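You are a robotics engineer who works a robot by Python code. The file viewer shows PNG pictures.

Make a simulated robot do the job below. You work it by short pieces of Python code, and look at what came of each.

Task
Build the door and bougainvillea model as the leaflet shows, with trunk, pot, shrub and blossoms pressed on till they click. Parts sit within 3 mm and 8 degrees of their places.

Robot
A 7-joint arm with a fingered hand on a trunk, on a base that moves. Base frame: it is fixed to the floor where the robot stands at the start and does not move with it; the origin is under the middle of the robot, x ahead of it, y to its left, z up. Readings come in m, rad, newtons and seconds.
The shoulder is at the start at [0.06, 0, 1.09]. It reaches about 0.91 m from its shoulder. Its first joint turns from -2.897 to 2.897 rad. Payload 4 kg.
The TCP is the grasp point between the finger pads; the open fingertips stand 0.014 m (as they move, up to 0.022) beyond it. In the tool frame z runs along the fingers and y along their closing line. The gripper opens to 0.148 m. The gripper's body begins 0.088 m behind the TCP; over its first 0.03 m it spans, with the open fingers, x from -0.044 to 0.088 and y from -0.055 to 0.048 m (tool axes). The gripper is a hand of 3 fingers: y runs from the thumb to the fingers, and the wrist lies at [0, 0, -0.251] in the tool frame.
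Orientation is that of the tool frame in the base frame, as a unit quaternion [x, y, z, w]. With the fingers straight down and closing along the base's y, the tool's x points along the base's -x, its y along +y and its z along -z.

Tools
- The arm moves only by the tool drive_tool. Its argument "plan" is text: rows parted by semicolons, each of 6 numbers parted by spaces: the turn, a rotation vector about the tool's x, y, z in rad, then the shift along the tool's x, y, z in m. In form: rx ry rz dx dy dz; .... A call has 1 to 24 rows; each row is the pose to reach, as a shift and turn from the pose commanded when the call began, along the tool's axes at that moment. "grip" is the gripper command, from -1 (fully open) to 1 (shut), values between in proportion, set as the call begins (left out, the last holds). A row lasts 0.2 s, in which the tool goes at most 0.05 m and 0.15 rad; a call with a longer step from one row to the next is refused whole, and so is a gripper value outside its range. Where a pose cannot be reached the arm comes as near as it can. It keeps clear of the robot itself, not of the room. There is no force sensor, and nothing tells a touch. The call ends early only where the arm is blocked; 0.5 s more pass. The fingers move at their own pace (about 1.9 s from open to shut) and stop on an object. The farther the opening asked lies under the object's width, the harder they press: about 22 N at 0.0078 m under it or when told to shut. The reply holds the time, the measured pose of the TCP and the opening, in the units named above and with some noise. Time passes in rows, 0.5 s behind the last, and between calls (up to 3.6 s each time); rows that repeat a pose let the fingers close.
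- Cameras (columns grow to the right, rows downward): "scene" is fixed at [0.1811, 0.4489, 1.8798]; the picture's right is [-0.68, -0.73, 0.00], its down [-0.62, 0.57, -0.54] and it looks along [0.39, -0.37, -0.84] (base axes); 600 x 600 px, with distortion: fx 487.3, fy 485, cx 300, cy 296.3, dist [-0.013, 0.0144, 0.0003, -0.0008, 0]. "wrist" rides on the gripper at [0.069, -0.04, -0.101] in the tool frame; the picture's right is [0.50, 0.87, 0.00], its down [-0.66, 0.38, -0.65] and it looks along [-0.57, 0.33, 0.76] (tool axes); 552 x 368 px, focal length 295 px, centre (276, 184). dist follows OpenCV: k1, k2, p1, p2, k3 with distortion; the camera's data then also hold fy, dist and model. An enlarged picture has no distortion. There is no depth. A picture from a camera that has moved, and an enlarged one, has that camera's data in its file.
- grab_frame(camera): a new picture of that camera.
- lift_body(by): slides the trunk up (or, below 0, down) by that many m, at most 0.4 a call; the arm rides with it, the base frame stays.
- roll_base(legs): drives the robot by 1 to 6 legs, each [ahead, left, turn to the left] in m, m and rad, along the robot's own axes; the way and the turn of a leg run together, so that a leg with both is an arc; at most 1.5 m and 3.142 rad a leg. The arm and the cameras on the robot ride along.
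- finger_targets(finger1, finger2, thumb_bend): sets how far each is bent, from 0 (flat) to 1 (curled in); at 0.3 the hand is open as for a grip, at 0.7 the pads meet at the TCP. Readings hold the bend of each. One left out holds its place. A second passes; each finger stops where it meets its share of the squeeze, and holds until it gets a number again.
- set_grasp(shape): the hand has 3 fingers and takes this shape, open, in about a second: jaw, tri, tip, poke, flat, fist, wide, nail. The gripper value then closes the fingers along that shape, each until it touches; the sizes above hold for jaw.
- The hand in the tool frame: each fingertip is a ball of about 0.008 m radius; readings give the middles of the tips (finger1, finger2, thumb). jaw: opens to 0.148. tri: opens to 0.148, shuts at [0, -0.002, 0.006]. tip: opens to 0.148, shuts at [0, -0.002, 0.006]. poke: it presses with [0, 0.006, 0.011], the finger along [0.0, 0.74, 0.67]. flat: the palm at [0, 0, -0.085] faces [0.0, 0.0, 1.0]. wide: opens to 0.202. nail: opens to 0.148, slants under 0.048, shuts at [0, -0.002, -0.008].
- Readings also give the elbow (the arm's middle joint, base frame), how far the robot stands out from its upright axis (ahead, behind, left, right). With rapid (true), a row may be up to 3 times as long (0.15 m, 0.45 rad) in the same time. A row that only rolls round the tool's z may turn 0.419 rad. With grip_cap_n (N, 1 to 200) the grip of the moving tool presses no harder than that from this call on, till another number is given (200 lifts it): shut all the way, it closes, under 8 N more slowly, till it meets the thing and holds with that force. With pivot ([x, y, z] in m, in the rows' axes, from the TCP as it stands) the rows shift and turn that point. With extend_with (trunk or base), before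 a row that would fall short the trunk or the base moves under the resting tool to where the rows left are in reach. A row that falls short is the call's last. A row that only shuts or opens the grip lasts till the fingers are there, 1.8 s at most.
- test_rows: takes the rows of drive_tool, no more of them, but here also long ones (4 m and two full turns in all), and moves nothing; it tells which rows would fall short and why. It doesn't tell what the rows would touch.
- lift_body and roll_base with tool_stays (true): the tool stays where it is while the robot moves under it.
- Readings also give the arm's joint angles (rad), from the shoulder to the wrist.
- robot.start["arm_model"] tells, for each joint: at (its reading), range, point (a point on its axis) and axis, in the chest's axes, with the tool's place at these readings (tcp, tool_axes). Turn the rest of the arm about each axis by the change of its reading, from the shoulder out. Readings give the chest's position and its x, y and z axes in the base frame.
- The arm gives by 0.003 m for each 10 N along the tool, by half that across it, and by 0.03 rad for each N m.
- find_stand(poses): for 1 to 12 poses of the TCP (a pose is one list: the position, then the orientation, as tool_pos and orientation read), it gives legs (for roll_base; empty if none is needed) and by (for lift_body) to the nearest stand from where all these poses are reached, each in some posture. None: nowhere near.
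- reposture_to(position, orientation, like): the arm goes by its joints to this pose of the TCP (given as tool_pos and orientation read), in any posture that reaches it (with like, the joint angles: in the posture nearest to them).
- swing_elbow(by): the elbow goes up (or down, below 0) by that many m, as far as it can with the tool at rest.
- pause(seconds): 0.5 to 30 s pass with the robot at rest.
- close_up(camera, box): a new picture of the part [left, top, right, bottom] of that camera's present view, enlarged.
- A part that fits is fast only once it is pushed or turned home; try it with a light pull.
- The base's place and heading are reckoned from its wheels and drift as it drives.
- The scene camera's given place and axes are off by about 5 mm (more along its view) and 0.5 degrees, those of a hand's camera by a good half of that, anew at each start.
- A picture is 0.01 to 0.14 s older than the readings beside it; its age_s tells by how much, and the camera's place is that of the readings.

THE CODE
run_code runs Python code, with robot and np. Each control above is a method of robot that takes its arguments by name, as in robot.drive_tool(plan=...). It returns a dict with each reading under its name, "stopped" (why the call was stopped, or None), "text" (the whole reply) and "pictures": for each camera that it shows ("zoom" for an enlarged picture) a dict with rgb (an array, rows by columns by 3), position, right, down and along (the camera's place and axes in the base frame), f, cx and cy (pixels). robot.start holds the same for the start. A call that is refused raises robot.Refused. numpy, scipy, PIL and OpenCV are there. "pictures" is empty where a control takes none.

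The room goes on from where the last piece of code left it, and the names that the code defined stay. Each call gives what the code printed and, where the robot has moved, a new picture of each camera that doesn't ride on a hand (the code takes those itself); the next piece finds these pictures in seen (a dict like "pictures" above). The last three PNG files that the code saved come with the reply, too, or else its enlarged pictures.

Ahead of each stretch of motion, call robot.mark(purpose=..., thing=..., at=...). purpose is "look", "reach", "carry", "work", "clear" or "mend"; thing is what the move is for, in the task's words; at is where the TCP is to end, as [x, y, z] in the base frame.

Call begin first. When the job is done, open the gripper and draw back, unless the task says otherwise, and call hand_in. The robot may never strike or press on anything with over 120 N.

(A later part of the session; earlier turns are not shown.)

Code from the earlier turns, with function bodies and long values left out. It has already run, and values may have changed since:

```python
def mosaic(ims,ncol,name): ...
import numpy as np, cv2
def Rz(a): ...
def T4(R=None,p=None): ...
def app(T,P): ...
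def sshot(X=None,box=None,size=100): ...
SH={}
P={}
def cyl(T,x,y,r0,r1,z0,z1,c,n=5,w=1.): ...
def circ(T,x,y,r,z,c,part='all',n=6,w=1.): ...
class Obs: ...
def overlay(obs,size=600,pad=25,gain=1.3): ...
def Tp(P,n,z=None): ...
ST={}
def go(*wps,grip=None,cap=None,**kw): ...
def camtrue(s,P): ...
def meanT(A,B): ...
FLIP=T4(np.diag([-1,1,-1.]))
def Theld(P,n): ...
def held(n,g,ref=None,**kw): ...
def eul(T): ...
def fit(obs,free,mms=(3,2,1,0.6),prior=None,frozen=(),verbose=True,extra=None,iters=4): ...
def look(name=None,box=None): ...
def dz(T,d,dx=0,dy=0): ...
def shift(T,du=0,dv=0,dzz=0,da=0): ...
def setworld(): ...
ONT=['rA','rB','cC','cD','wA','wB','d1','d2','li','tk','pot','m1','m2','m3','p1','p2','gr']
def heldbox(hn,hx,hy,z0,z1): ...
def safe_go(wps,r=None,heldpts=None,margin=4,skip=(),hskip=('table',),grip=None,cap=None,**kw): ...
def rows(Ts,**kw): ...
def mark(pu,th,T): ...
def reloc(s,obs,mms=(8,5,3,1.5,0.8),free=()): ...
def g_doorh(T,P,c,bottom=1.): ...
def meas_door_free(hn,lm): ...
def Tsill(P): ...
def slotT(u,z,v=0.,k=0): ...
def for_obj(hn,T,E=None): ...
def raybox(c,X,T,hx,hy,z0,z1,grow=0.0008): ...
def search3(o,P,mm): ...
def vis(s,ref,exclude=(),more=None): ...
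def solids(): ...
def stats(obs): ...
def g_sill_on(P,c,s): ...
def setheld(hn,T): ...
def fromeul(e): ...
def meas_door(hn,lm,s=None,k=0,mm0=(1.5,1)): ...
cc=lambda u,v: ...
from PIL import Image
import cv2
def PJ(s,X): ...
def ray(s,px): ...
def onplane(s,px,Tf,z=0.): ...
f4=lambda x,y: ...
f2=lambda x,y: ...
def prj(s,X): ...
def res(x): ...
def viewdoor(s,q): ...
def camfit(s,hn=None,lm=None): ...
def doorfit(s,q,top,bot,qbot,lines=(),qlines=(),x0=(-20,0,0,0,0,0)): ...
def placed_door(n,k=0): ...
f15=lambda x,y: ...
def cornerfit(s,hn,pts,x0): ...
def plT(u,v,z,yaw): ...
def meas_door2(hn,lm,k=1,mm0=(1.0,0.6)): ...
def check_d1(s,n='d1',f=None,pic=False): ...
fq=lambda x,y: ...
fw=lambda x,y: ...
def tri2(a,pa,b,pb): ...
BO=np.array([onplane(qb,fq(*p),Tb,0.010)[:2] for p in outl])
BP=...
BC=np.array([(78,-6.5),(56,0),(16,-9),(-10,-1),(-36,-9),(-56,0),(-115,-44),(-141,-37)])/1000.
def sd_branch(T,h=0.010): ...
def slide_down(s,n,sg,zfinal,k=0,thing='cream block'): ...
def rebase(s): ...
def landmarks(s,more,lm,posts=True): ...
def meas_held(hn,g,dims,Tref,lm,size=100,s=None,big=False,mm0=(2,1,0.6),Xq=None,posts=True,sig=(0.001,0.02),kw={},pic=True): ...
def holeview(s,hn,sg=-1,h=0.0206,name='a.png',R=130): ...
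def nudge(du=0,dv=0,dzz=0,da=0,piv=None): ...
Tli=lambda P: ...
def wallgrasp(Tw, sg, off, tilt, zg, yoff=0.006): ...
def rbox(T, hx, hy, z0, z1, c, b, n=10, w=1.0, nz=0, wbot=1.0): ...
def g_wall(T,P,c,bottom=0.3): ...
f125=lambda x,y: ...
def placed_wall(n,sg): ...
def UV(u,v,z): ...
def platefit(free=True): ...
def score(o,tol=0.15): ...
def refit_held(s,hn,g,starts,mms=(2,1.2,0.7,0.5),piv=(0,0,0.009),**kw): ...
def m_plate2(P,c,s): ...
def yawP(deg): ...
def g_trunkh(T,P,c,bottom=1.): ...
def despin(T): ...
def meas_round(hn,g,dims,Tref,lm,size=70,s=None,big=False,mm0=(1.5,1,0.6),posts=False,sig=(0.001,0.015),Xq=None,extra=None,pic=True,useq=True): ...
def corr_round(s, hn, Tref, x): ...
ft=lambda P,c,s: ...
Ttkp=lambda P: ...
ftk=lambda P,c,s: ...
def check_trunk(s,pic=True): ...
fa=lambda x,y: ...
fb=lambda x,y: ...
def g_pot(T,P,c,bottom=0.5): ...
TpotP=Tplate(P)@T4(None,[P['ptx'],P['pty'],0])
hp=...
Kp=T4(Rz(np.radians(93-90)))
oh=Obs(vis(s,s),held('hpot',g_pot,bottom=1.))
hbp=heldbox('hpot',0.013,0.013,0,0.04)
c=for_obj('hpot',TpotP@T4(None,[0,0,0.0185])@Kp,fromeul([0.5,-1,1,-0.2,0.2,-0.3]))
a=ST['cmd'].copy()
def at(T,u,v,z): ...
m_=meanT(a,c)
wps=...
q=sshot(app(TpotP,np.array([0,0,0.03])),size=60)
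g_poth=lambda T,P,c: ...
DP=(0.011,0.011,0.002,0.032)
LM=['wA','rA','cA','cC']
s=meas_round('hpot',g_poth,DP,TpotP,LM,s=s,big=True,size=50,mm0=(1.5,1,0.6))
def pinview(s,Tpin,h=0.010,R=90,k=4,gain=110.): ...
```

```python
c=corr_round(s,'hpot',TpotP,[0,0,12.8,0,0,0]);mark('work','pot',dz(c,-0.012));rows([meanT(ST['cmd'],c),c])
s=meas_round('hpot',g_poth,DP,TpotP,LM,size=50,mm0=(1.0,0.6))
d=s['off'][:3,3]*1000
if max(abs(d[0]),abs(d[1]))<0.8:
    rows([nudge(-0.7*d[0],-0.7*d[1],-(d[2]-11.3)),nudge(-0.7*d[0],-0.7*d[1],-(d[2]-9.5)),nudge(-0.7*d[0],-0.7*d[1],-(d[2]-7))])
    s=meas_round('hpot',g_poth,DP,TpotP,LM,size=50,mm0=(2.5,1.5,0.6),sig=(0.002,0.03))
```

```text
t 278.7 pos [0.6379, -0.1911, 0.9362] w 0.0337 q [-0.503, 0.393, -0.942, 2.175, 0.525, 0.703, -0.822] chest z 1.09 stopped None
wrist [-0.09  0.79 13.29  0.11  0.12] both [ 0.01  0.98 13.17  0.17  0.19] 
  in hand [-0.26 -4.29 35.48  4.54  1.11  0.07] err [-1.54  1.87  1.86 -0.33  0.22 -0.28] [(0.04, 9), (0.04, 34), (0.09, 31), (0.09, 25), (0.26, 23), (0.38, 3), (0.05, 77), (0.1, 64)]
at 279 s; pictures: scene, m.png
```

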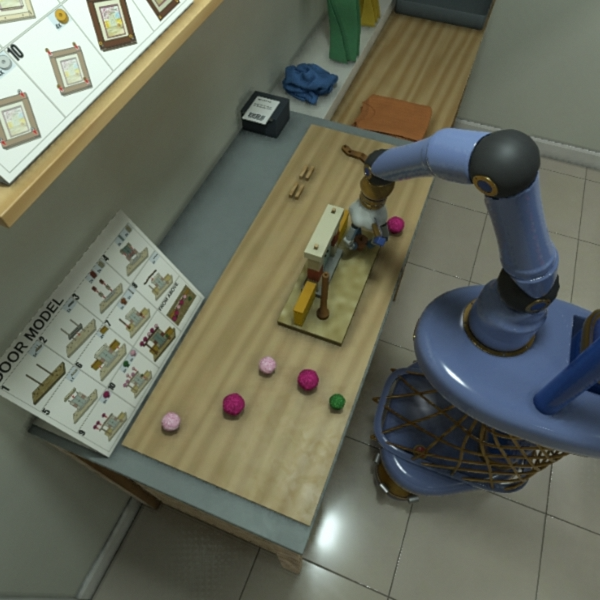

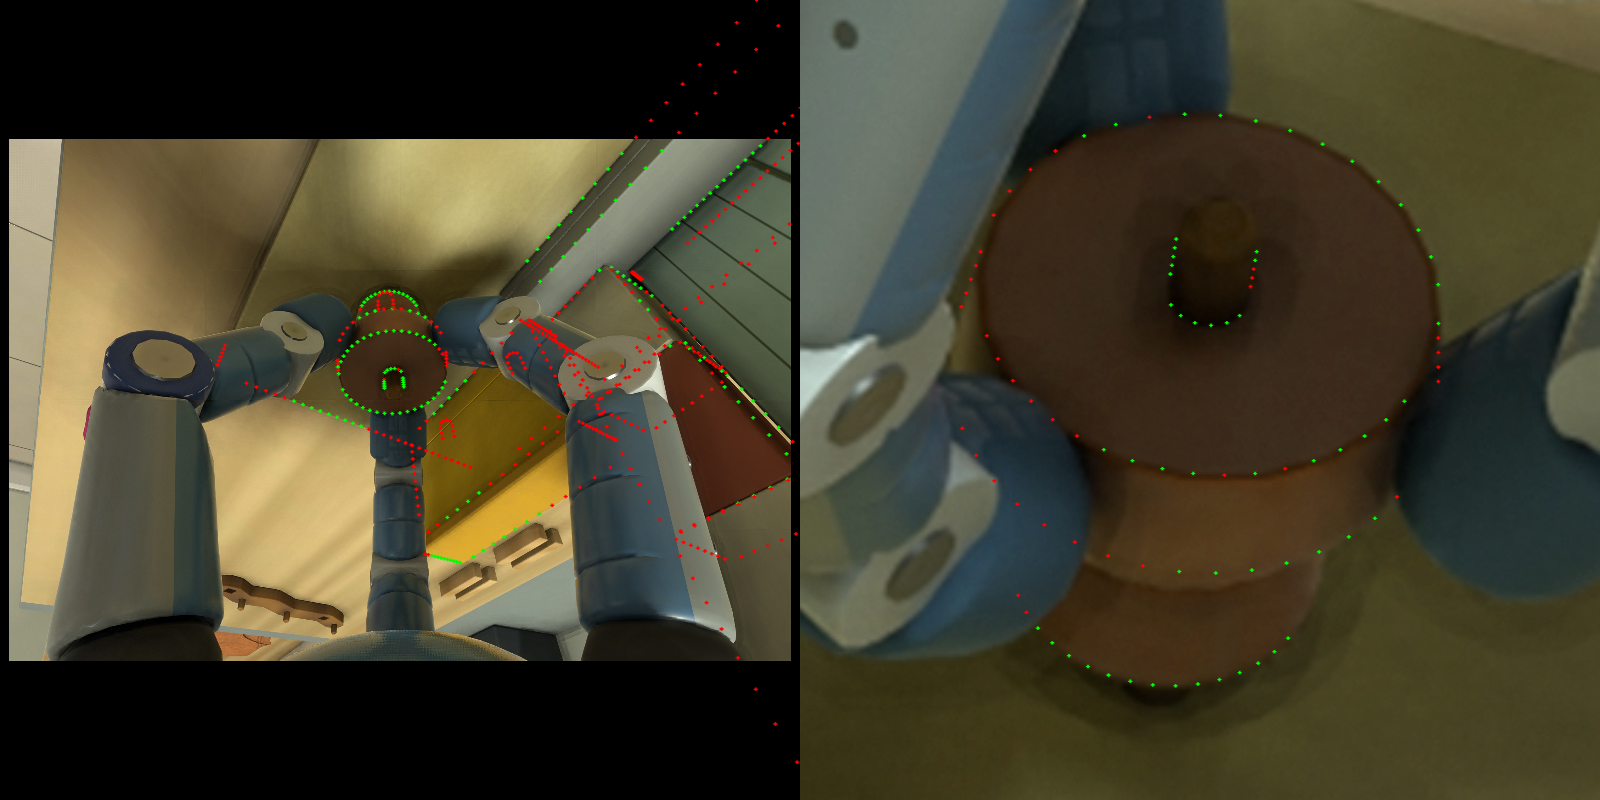

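```python
rows([nudge(0,-0.75,-1.2),nudge(0,-0.8,-3.2),nudge(0,-0.8,-6)])
s=meas_round('hpot',g_poth,DP,TpotP,LM,size=50,mm0=(2.5,1.5,0.6),sig=(0.002,0.03))
```

```text
t 279.7 pos [0.6352, -0.1922, 0.9293] w 0.0337 q [-0.487, 0.403, -0.923, 2.187, 0.545, 0.684, -0.838] chest z 1.09 stopped None
wrist [-0.92 -0.83  6.48  0.12  0.02] both [-0.88 -0.63  6.44  0.28 -0.04] 
  in hand [-0.24 -4.31 35.36  4.48  1.02  0.07] err [-0.53  1.05  2.63 -0.36  0.06 -0.16] [(0.05, 10), (0.04, 38), (0.09, 34), (0.3, 17), (0.17, 20), (0.36, 3), (0.05, 76), (0.1, 66)]
at 280 s; pictures: scene, m.png
```

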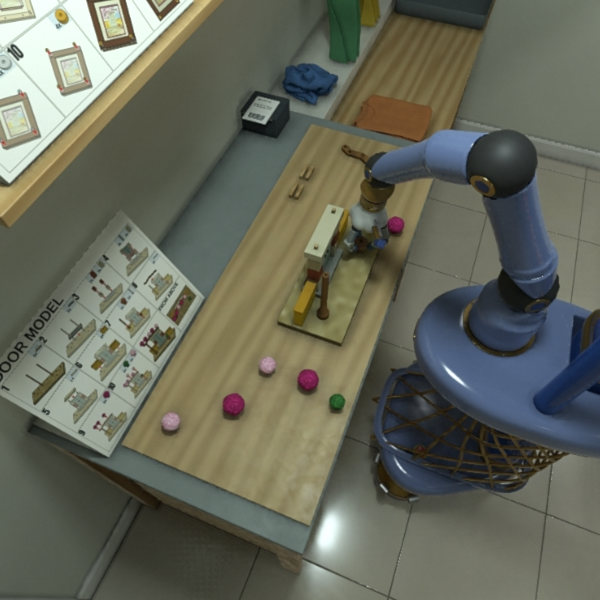

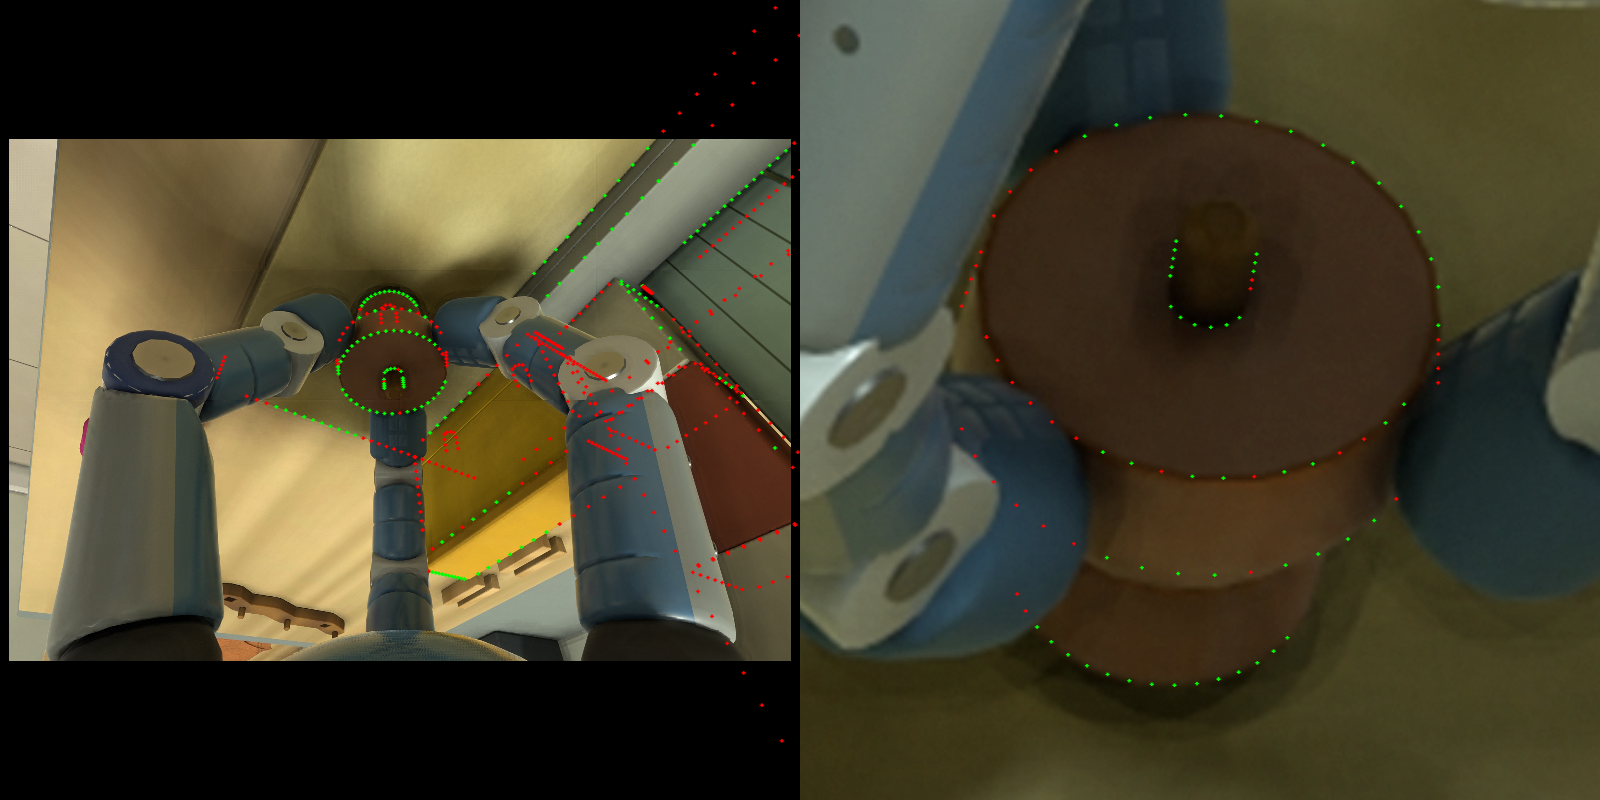

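```python
rows([nudge(0.5,0.4,-1.7),nudge(0.6,0.45,-3.4)])
s=meas_round('hpot',g_poth,DP,TpotP,LM,size=50,mm0=(2,1.0,0.6),sig=(0.002,0.03),pic=False)
rows([nudge(0,0,-1.5)])
s=meas_round('hpot',g_poth,DP,TpotP,LM,size=50,mm0=(2,1.0,0.6),sig=(0.002,0.03))
```

```text
t 280.4 pos [0.6366, -0.1919, 0.9256] w 0.0331 q [-0.476, 0.41, -0.913, 2.187, 0.555, 0.679, -0.848] chest z 1.09 stopped None
wrist [-0.42 -0.45  3.11 -0.16 -0.39] both [-0.33 -0.32  3.15  0.01 -0.4 ] 
  in hand [-0.2  -4.49 35.5   4.84  0.52  0.1 ] err [-0.59  1.06  2.35 -0.43  0.21 -0.27] [(0.03, 10), (0.04, 37), (0.09, 33), (0.28, 18), (0.27, 20), (0.32, 2), (0.07, 79), (0.13, 63)]
t 280.9 pos [0.6361, -0.1915, 0.9235] w 0.0331 q [-0.473, 0.414, -0.909, 2.189, 0.559, 0.675, -0.85] chest z 1.09 stopped None
wrist [-0.35 -0.38  1.84 -0.01 -0.44] both [-0.3  -0.26  1.85  0.13 -0.52] 
  in hand [-0.42 -4.31 35.71  4.65  0.43  0.11] err [-0.39  1.    1.96 -0.36  0.18 -0.25] [(0.05, 10), (0.04, 36), (0.06, 33), (0.23, 15), (0.22, 19), (0.22, 2), (0.06, 77), (0.12, 61)]
at 281 s; pictures: scene, m.png
```

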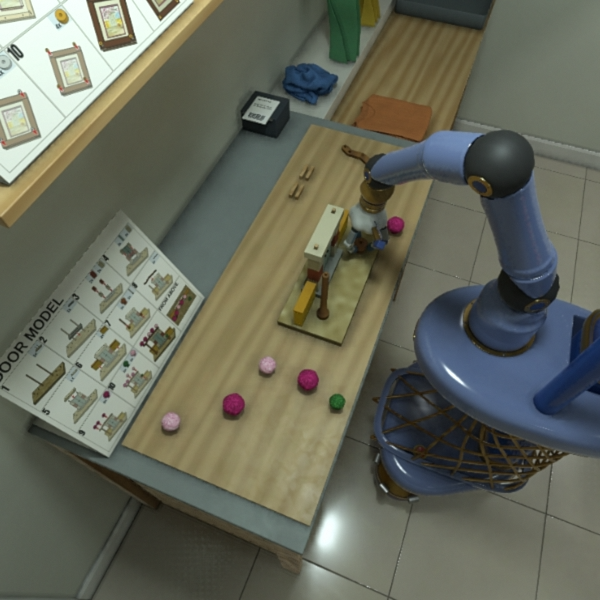

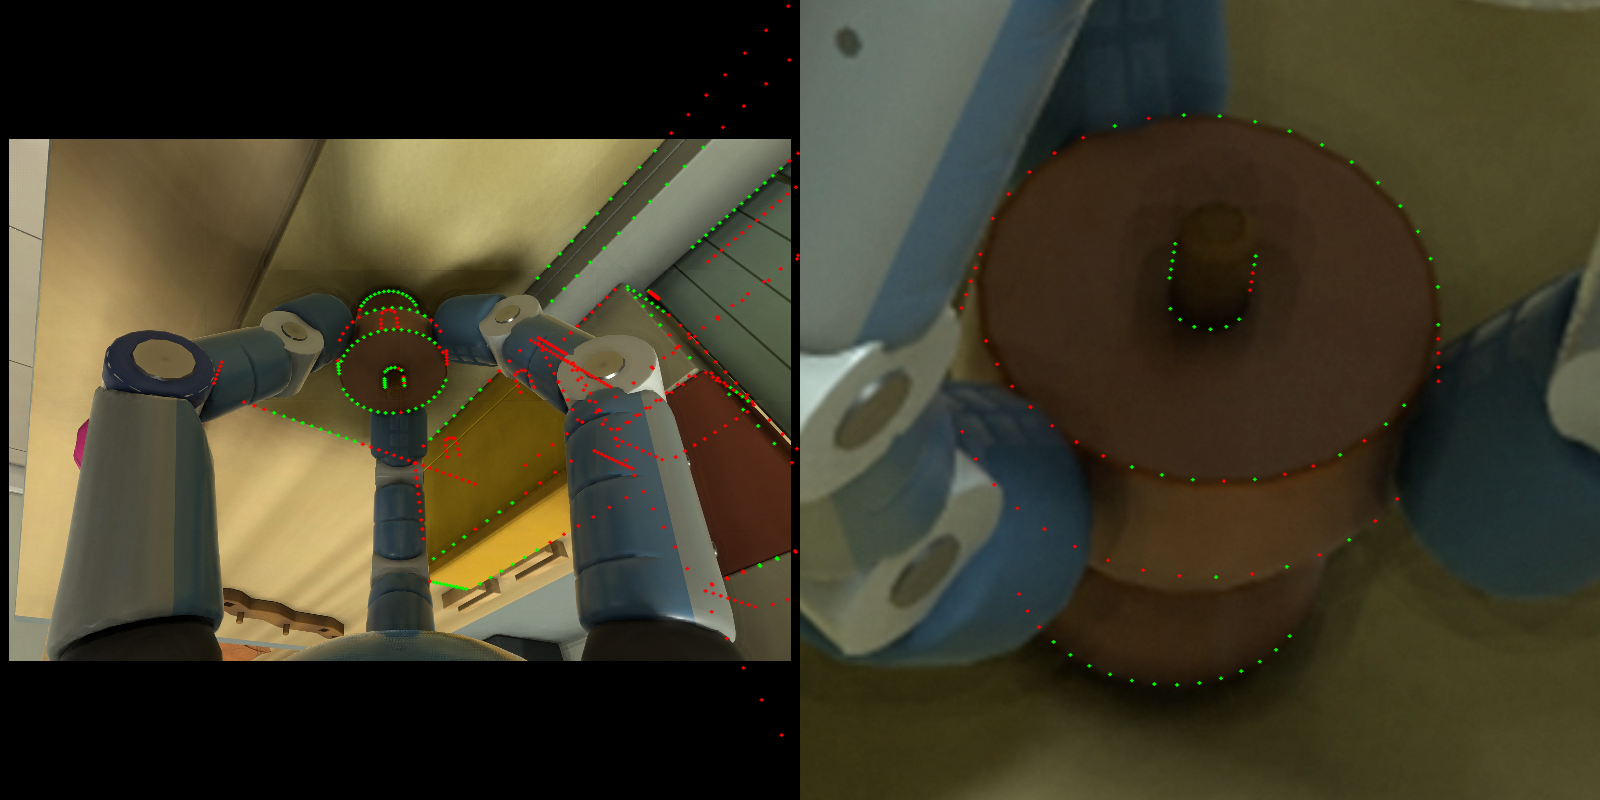

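```python
import inspect
T=nudge(0.1,0.1,-1.6);mark('work','pot',T);go(T)
s=meas_round('hpot',g_poth,DP,TpotP,LM,size=50)
```

```text
t 281.5 pos [0.6359, -0.1925, 0.9237] w 0.033 q [-0.469, 0.415, -0.906, 2.189, 0.562, 0.672, -0.855] chest z 1.09 stopped None
wrist [-0.43 -0.4   0.69 -0.31  0.28] both [-0.24 -0.21  0.57 -0.2   0.14] 
  in hand [-0.31 -4.31 35.78  4.97  1.05  0.07] err [-0.51  0.96  1.57 -0.39  0.24 -0.25] [(0.05, 10), (0.04, 36), (0.04, 34), (0.2, 19), (0.16, 20), (0.54, 3), (0.05, 78), (0.18, 60)]
at 281 s; pictures: scene, m.png
```

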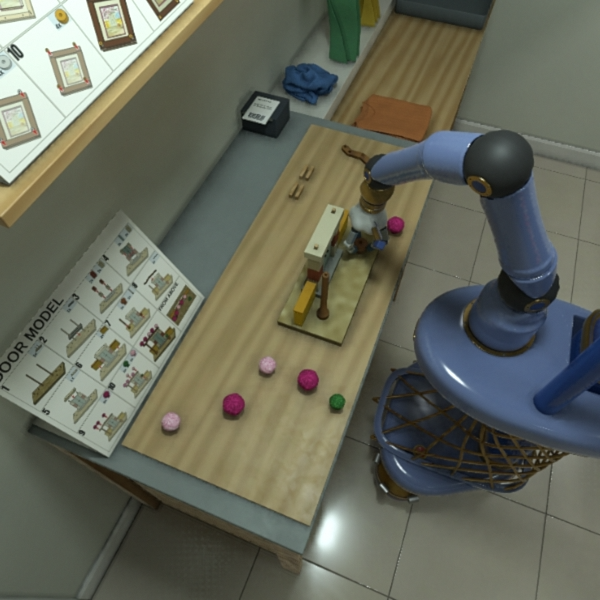

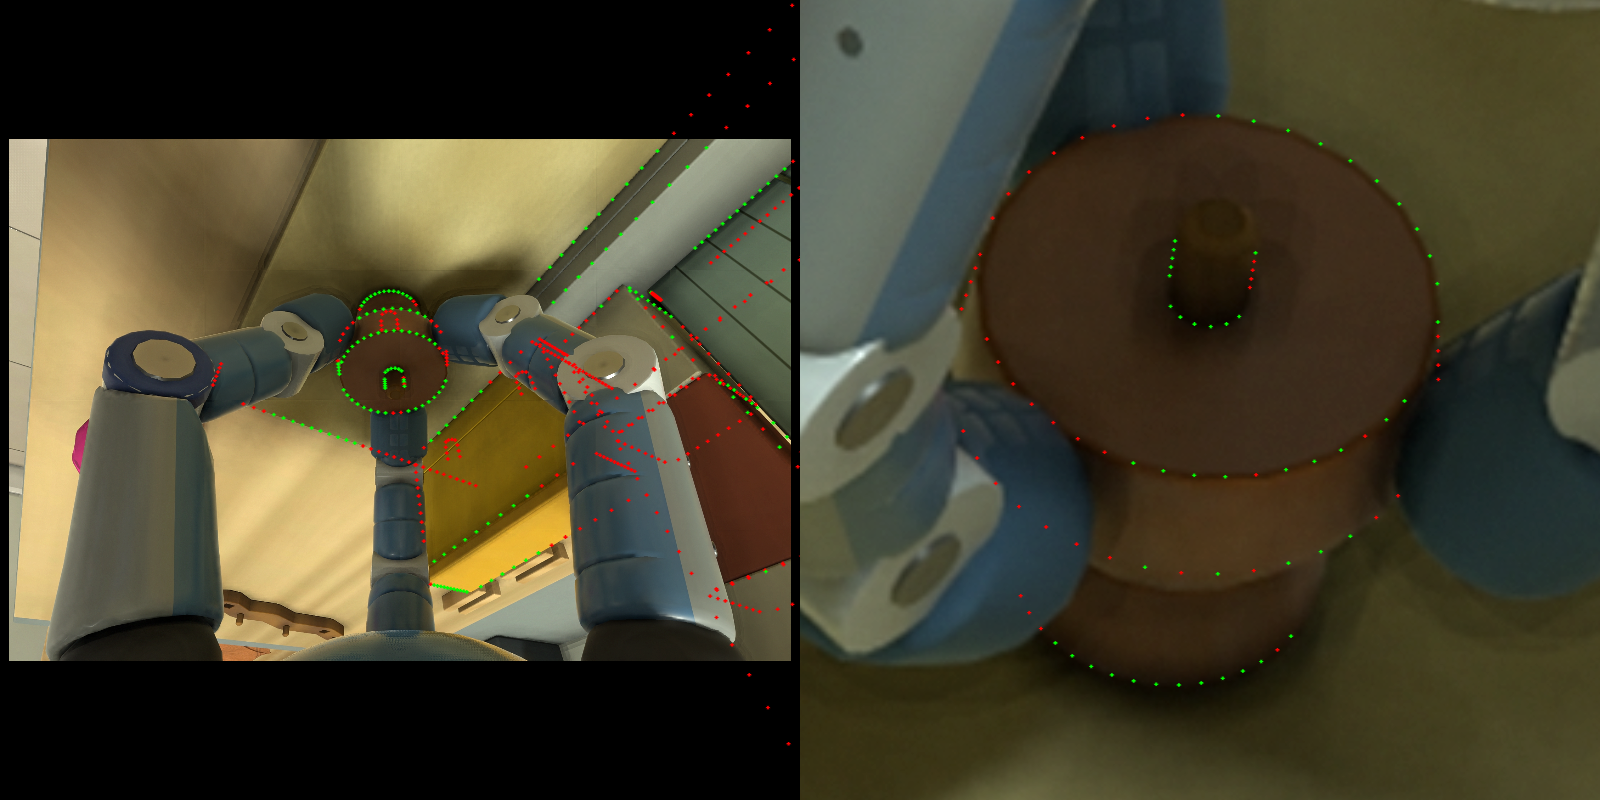

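```python
Tn=ST['cmd'].copy()
T=nudge(0,0,-4.5);mark('work','pot',T);go(T)
s=meas_round('hpot',g_poth,DP,TpotP,LM,size=50)
```

```text
t 281.9 pos [0.6358, -0.1911, 0.9227] w 0.0336 q [-0.459, 0.422, -0.897, 2.185, 0.569, 0.674, -0.86] chest z 1.0894 stopped None
wrist [-0.71 -0.17  0.17 -0.74  0.7 ] both [-0.51 -0.39  0.41 -0.81  0.56] 
  in hand [-0.14 -4.62 35.11  5.51  1.52  0.04] err [-0.47  1.48 -2.11 -0.33  0.21 -0.14] [(0.05, 10), (0.04, 36), (0.05, 34), (0.27, 18), (0.15, 19), (0.25, 3), (0.06, 79), (0.15, 63)]
at 282 s; pictures: scene, m.png
```

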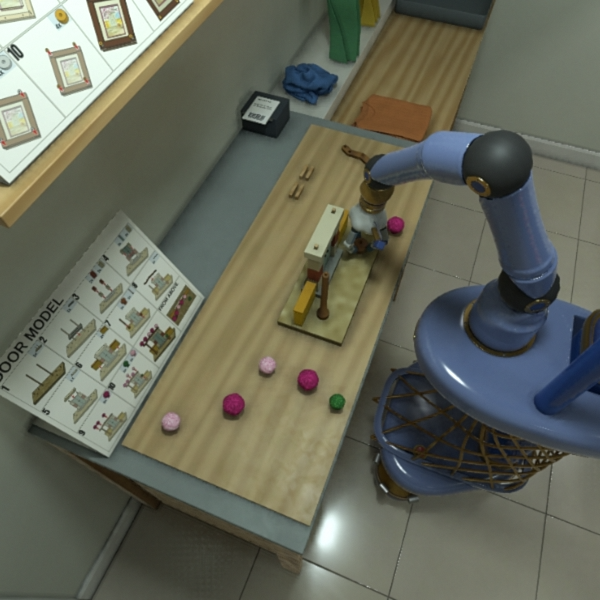

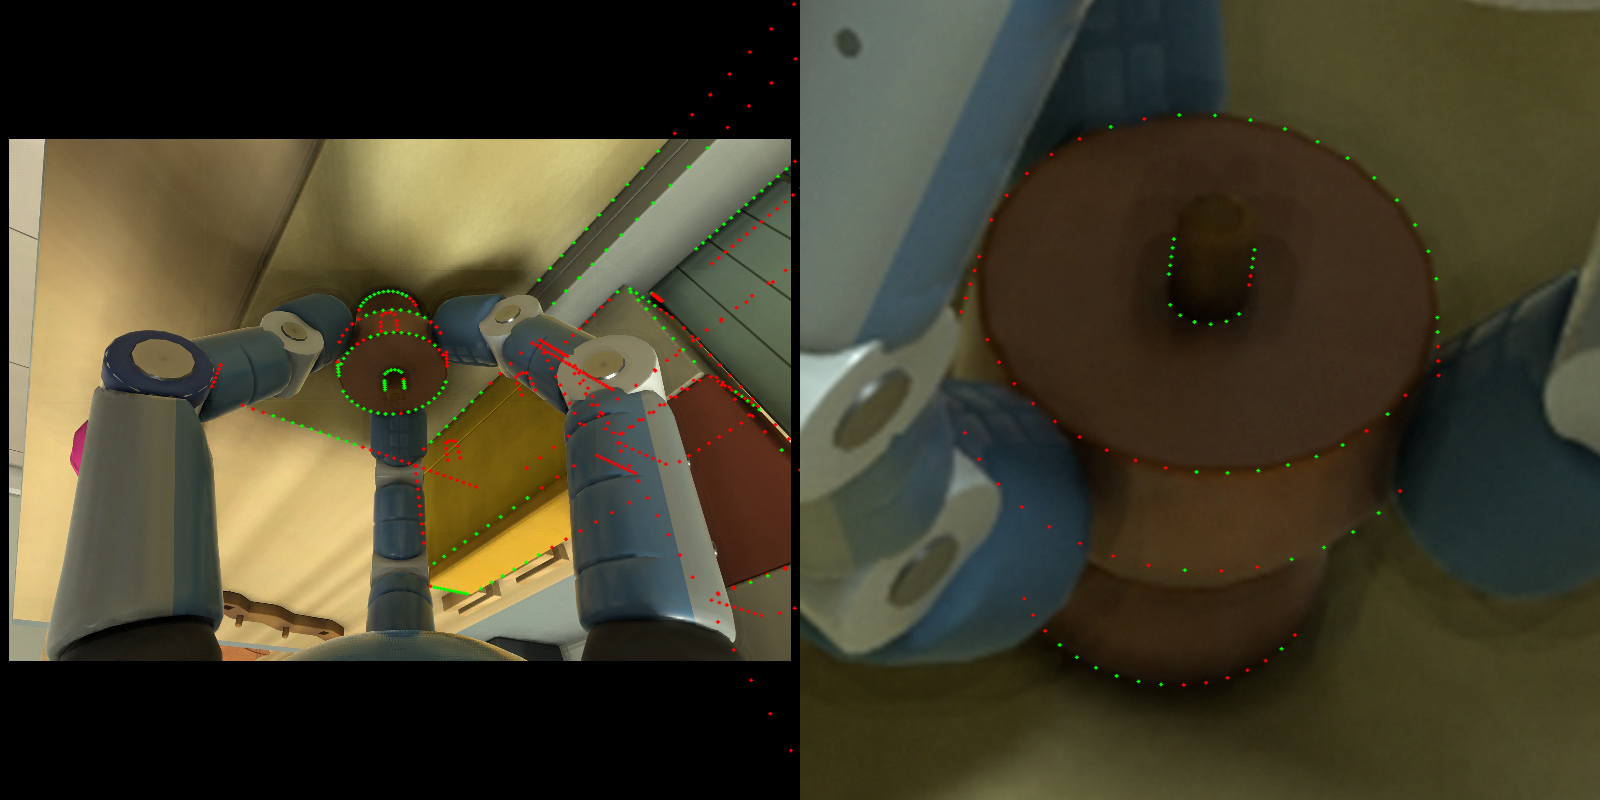

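```python
T=nudge(0,0,5.2);mark('work','pot',T);go(T)
s=meas_round('hpot',g_poth,DP,TpotP,LM,size=50)
```

```text
t 282.4 pos [0.6366, -0.1923, 0.9237] w 0.0336 q [-0.466, 0.417, -0.902, 2.185, 0.56, 0.675, -0.853] chest z 1.0888 stopped None
wrist [-0.41 -0.34  0.37 -0.67  1.04] both [-0.32 -0.1   0.24 -0.44  1.04] 
  in hand [-0.15 -4.6  35.82  5.13  1.9   0.02] err [-0.62  1.3   2.56 -0.36  0.32 -0.35] [(0.06, 10), (0.04, 36), (0.07, 34), (0.2, 19), (0.2, 20), (0.28, 3), (0.06, 77), (0.12, 59)]
at 282 s; pictures: scene, m.png
```

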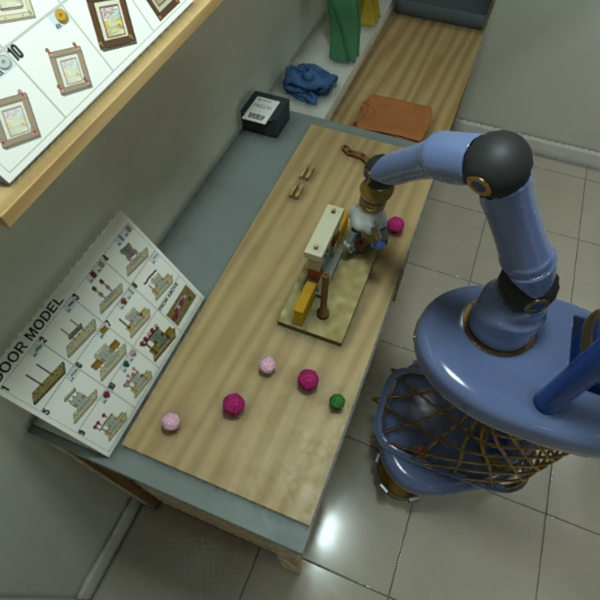

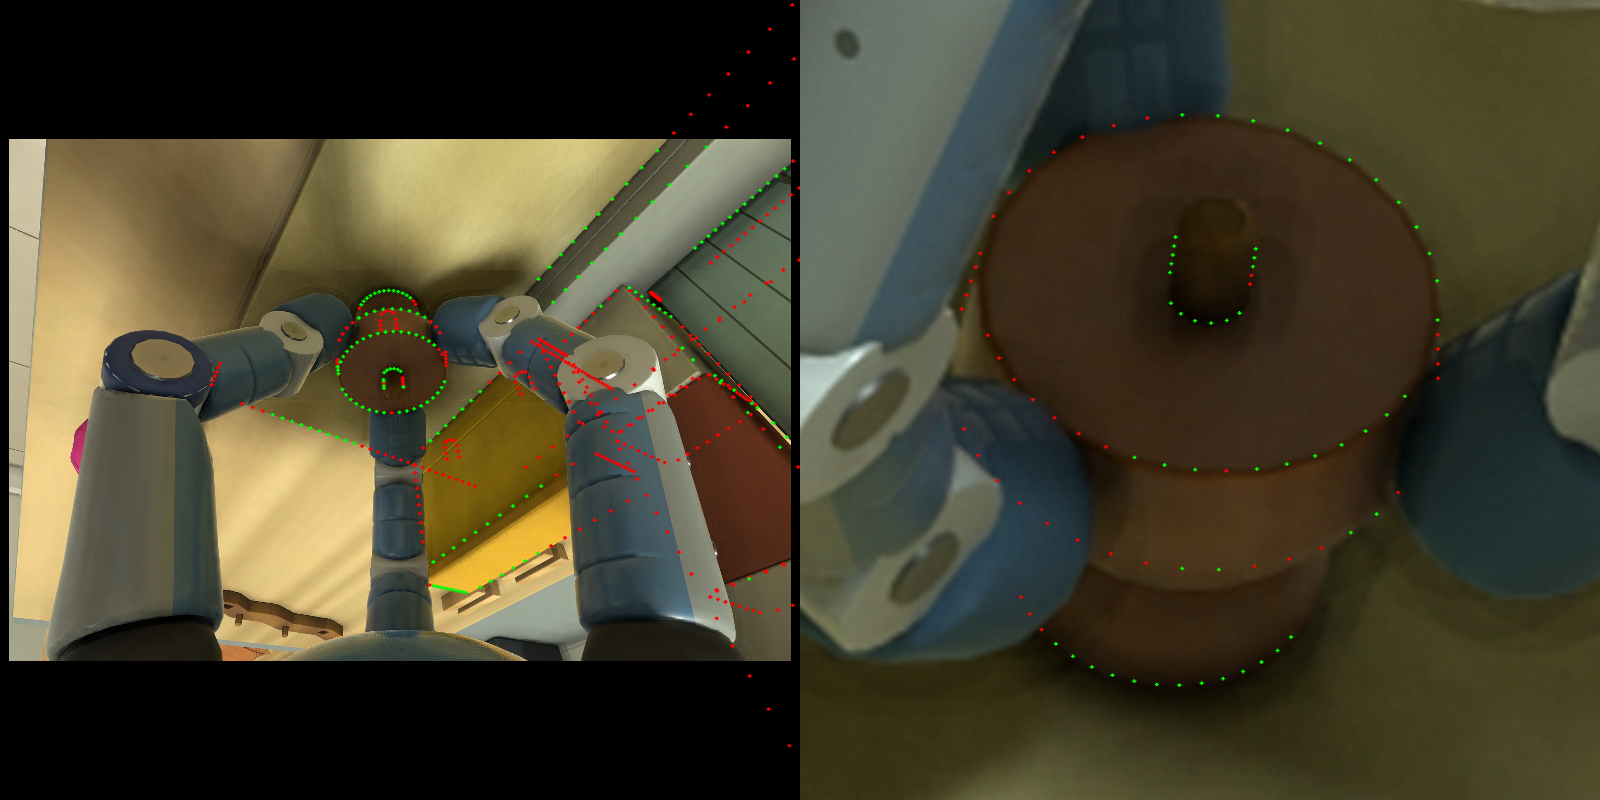

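```python
sa=s
T=nudge(0,0,1.3);mark('work','pot',T);go(T)
s=meas_round('hpot',g_poth,DP,TpotP,LM,size=50)
```

```text
t 282.8 pos [0.6368, -0.1921, 0.9241] w 0.0331 q [-0.468, 0.417, -0.904, 2.185, 0.559, 0.675, -0.85] chest z 1.0888 stopped None
wrist [-0.39 -0.28  0.32 -0.67  1.01] both [-0.37 -0.16  0.3  -0.49  0.92] 
  in hand [-0.24 -4.88 36.16  5.16  1.83  0.02] err [-0.42  1.44  3.45 -0.33  0.26 -0.29] [(0.04, 11), (0.04, 36), (0.06, 32), (0.15, 17), (0.22, 19), (0.42, 2), (0.06, 75), (0.12, 63)]
at 283 s; pictures: scene, m.png
```

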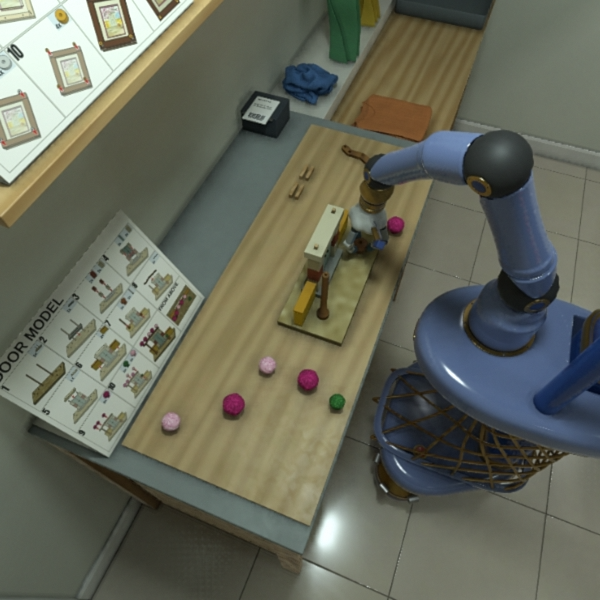

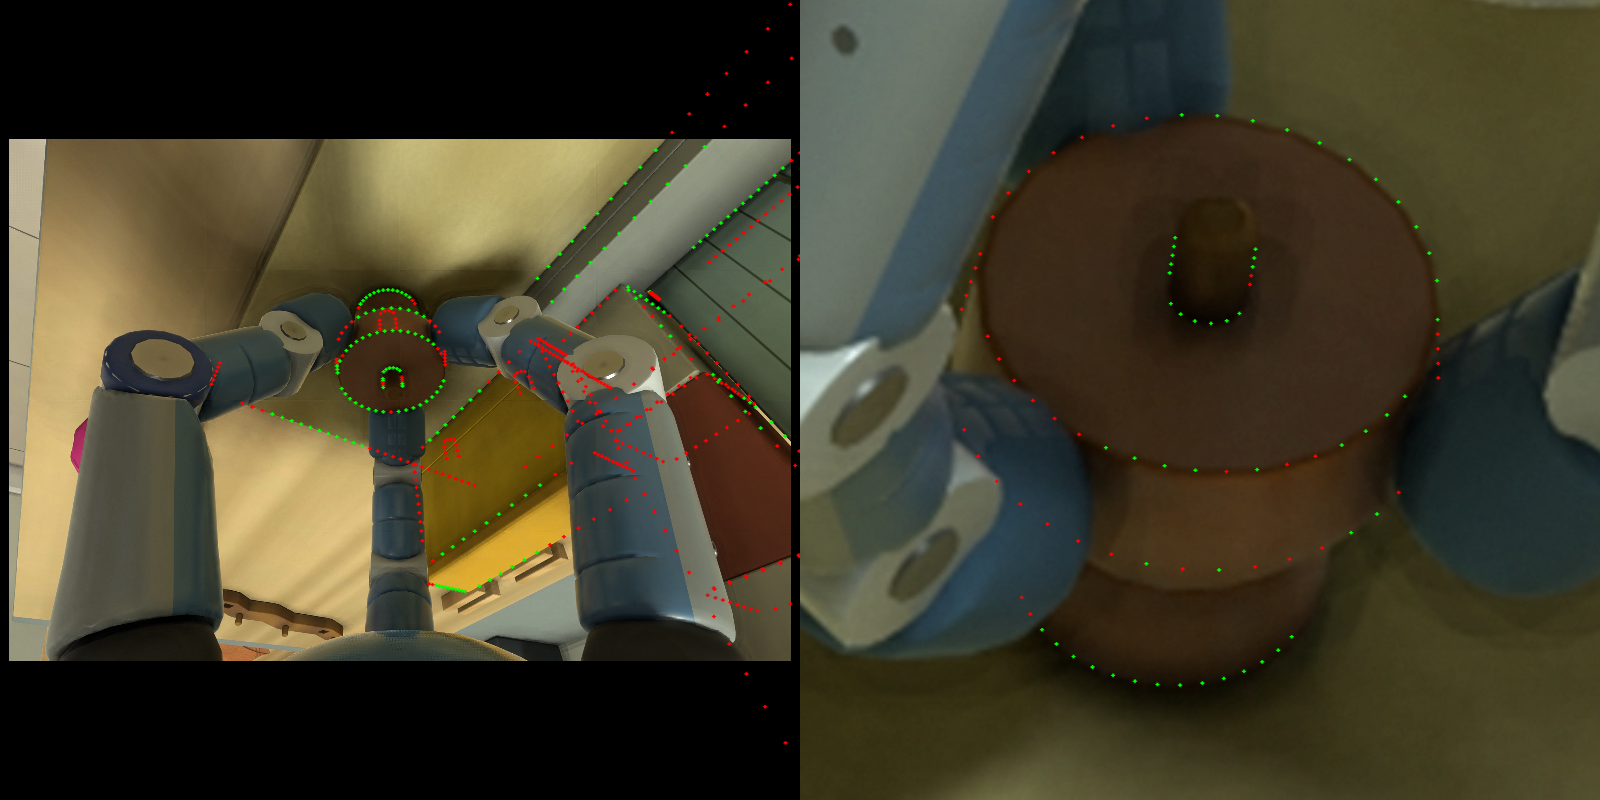

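```python
print(BO.shape if hasattr(BO,'shape') else len(BO));print(np.round(np.array(BO)*1000,1).tolist());print(np.round(np.array(BC)*1000,1).tolist());print(BP)
print({k:P[k] for k in P if k.startswith('br')})
Tb=Tp(P,'br');print(Tb)
qb=sshot(app(Tb,np.array([-0.03,-0.01,0.005])),size=84)
Image.fromarray(qb['rgb']).resize((1200,1200),Image.BICUBIC).save('a.png')
print(SH['wbranch1']['rgb'].shape,SH['sbranch2']['rgb'].shape)
Image.fromarray(SH['sbranch2']['rgb']).save('b.png');Image.fromarray(SH['wbranch1']['rgb']).save('c.png')
```

```text
(28, 2)
[[86.5, -1.8], [81.5, 2.9], [62.7, 10.3], [53.9, 11.7], [15.6, 1.0], [-7.0, 8.3], [-14.1, 8.6], [-35.3, 1.4], [-51.1, 9.5], [-61.8, 9.6], [-117.1, -33.1], [-138.0, -27.1], [-145.9, -28.6], [-151.3, -34.6], [-150.6, -43.7], [-145.4, -47.6], [-118.5, -54.0], [-109.7, -53.3], [-55.1, -13.1], [-42.0, -19.0], [-32.1, -20.4], [-9.8, -12.3], [12.1, -20.1], [19.6, -20.7], [56.7, -10.2], [72.4, -16.4], [81.1, -16.7], [87.5, -11.1]]
[[78.0, -6.5], [56.0, 0.0], [16.0, -9.0], [-10.0, -1.0], [-36.0, -9.0], [-56.0, 0.0], [-115.0, -44.0], [-141.0, -37.0]]
{'p5': array([ 0.0778, -0.007 ]), 'p4': array([ 0.0161, -0.0092]), 'p3': array([-0.0361, -0.0092]), 'p2': array([-0.0897, -0.0251]), 'p1': array([-0.1413, -0.0372])}
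{'bra': np.float64(0.1462536042730494), 'brx': np.float64(0.867492448596442), 'bry': np.float64(-0.46357235999762747)}
[[ 0.9893 -0.1457  0.      0.8675]
 [ 0.1457  0.9893  0.     -0.4636]
 [ 0.      0.      1.      0.8647]
 [ 0.      0.      0.      1.    ]]
(1472, 2208, 3) (600, 600, 3)
at 283 s; pictures: a.png, b.png
```

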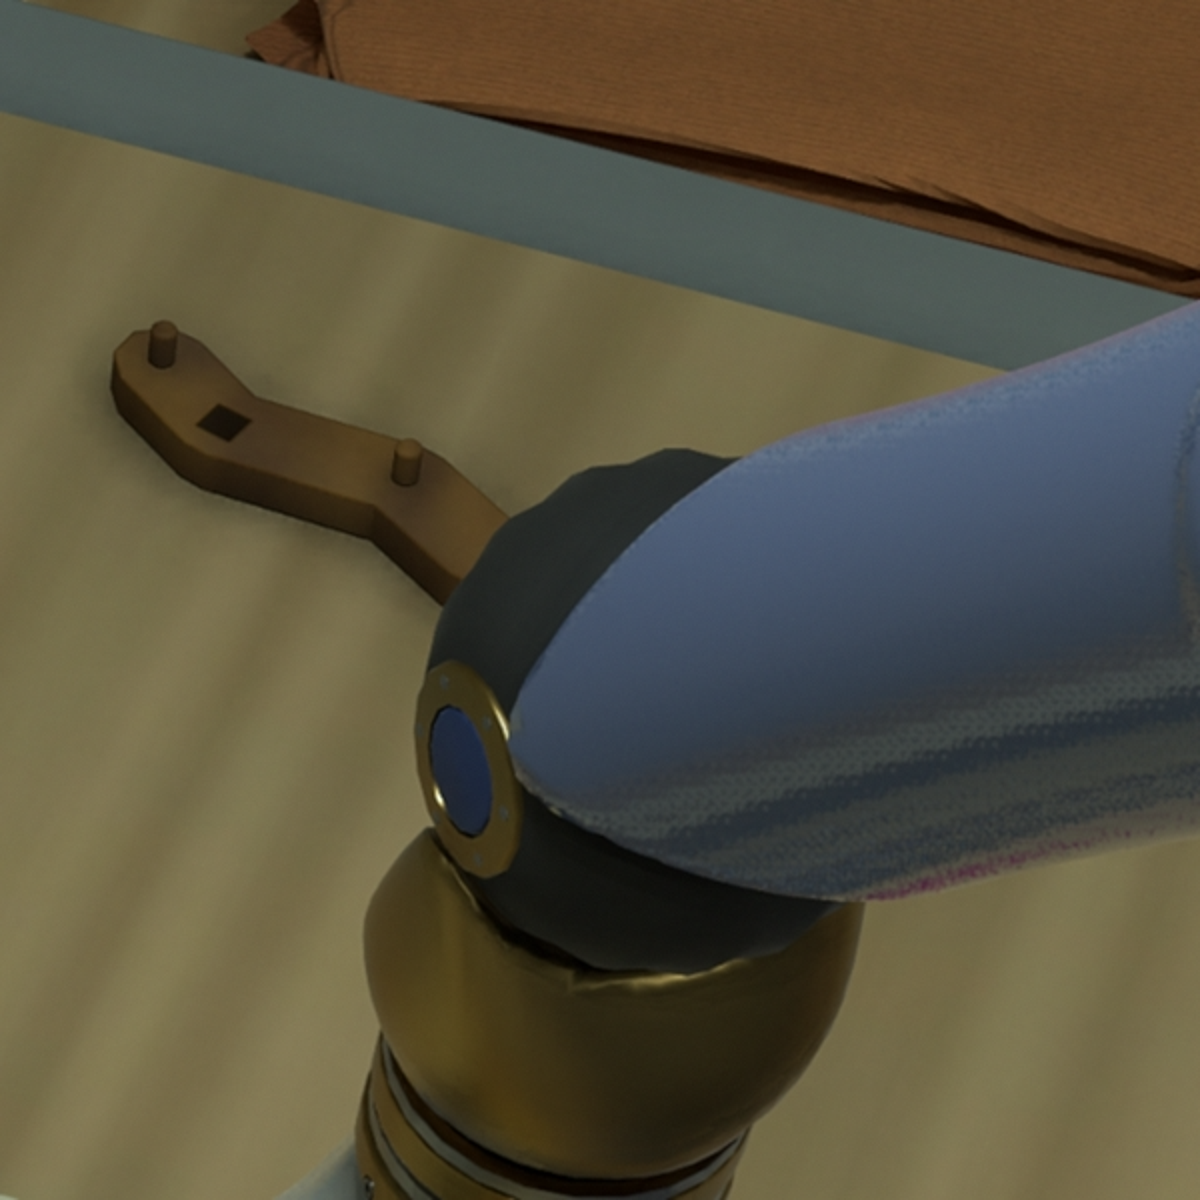

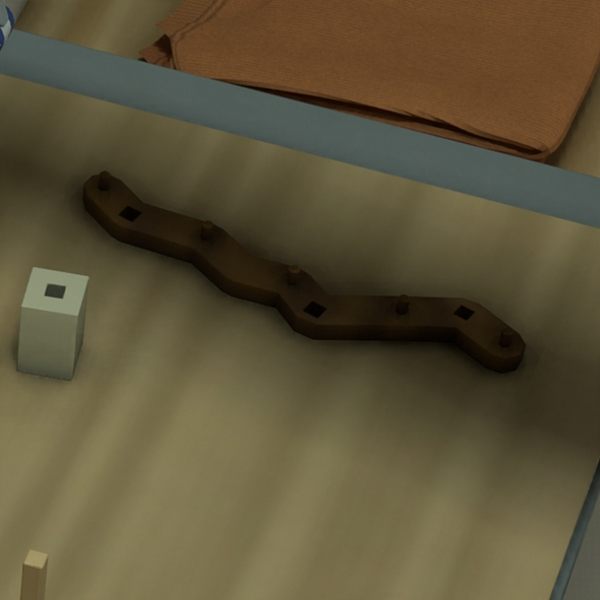

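View L.png

```text
The path L.png is not an absolute path, it should start with `/`. Maybe you meant /L.png?
```

```python
import os;print(os.getcwd(),[f for f in os.listdir('.') if f.endswith('.png')])
Image.open('L3.png').save('a.png');Image.open('L4.png').save('b.png');Image.open('L.png').save('c.png')
```

```text
/workdir/runs/start0 ['L4.png', 'hand.png', 'L3.png', 'L.png', 'leaf.png', 'a.png', 'top.png', 'c.png', 'L1.png', 'w.png', 'z.png', 'm.png', 'L2.png', 'b.png']
at 283 s; pictures: a.png, b.png, c.png
```

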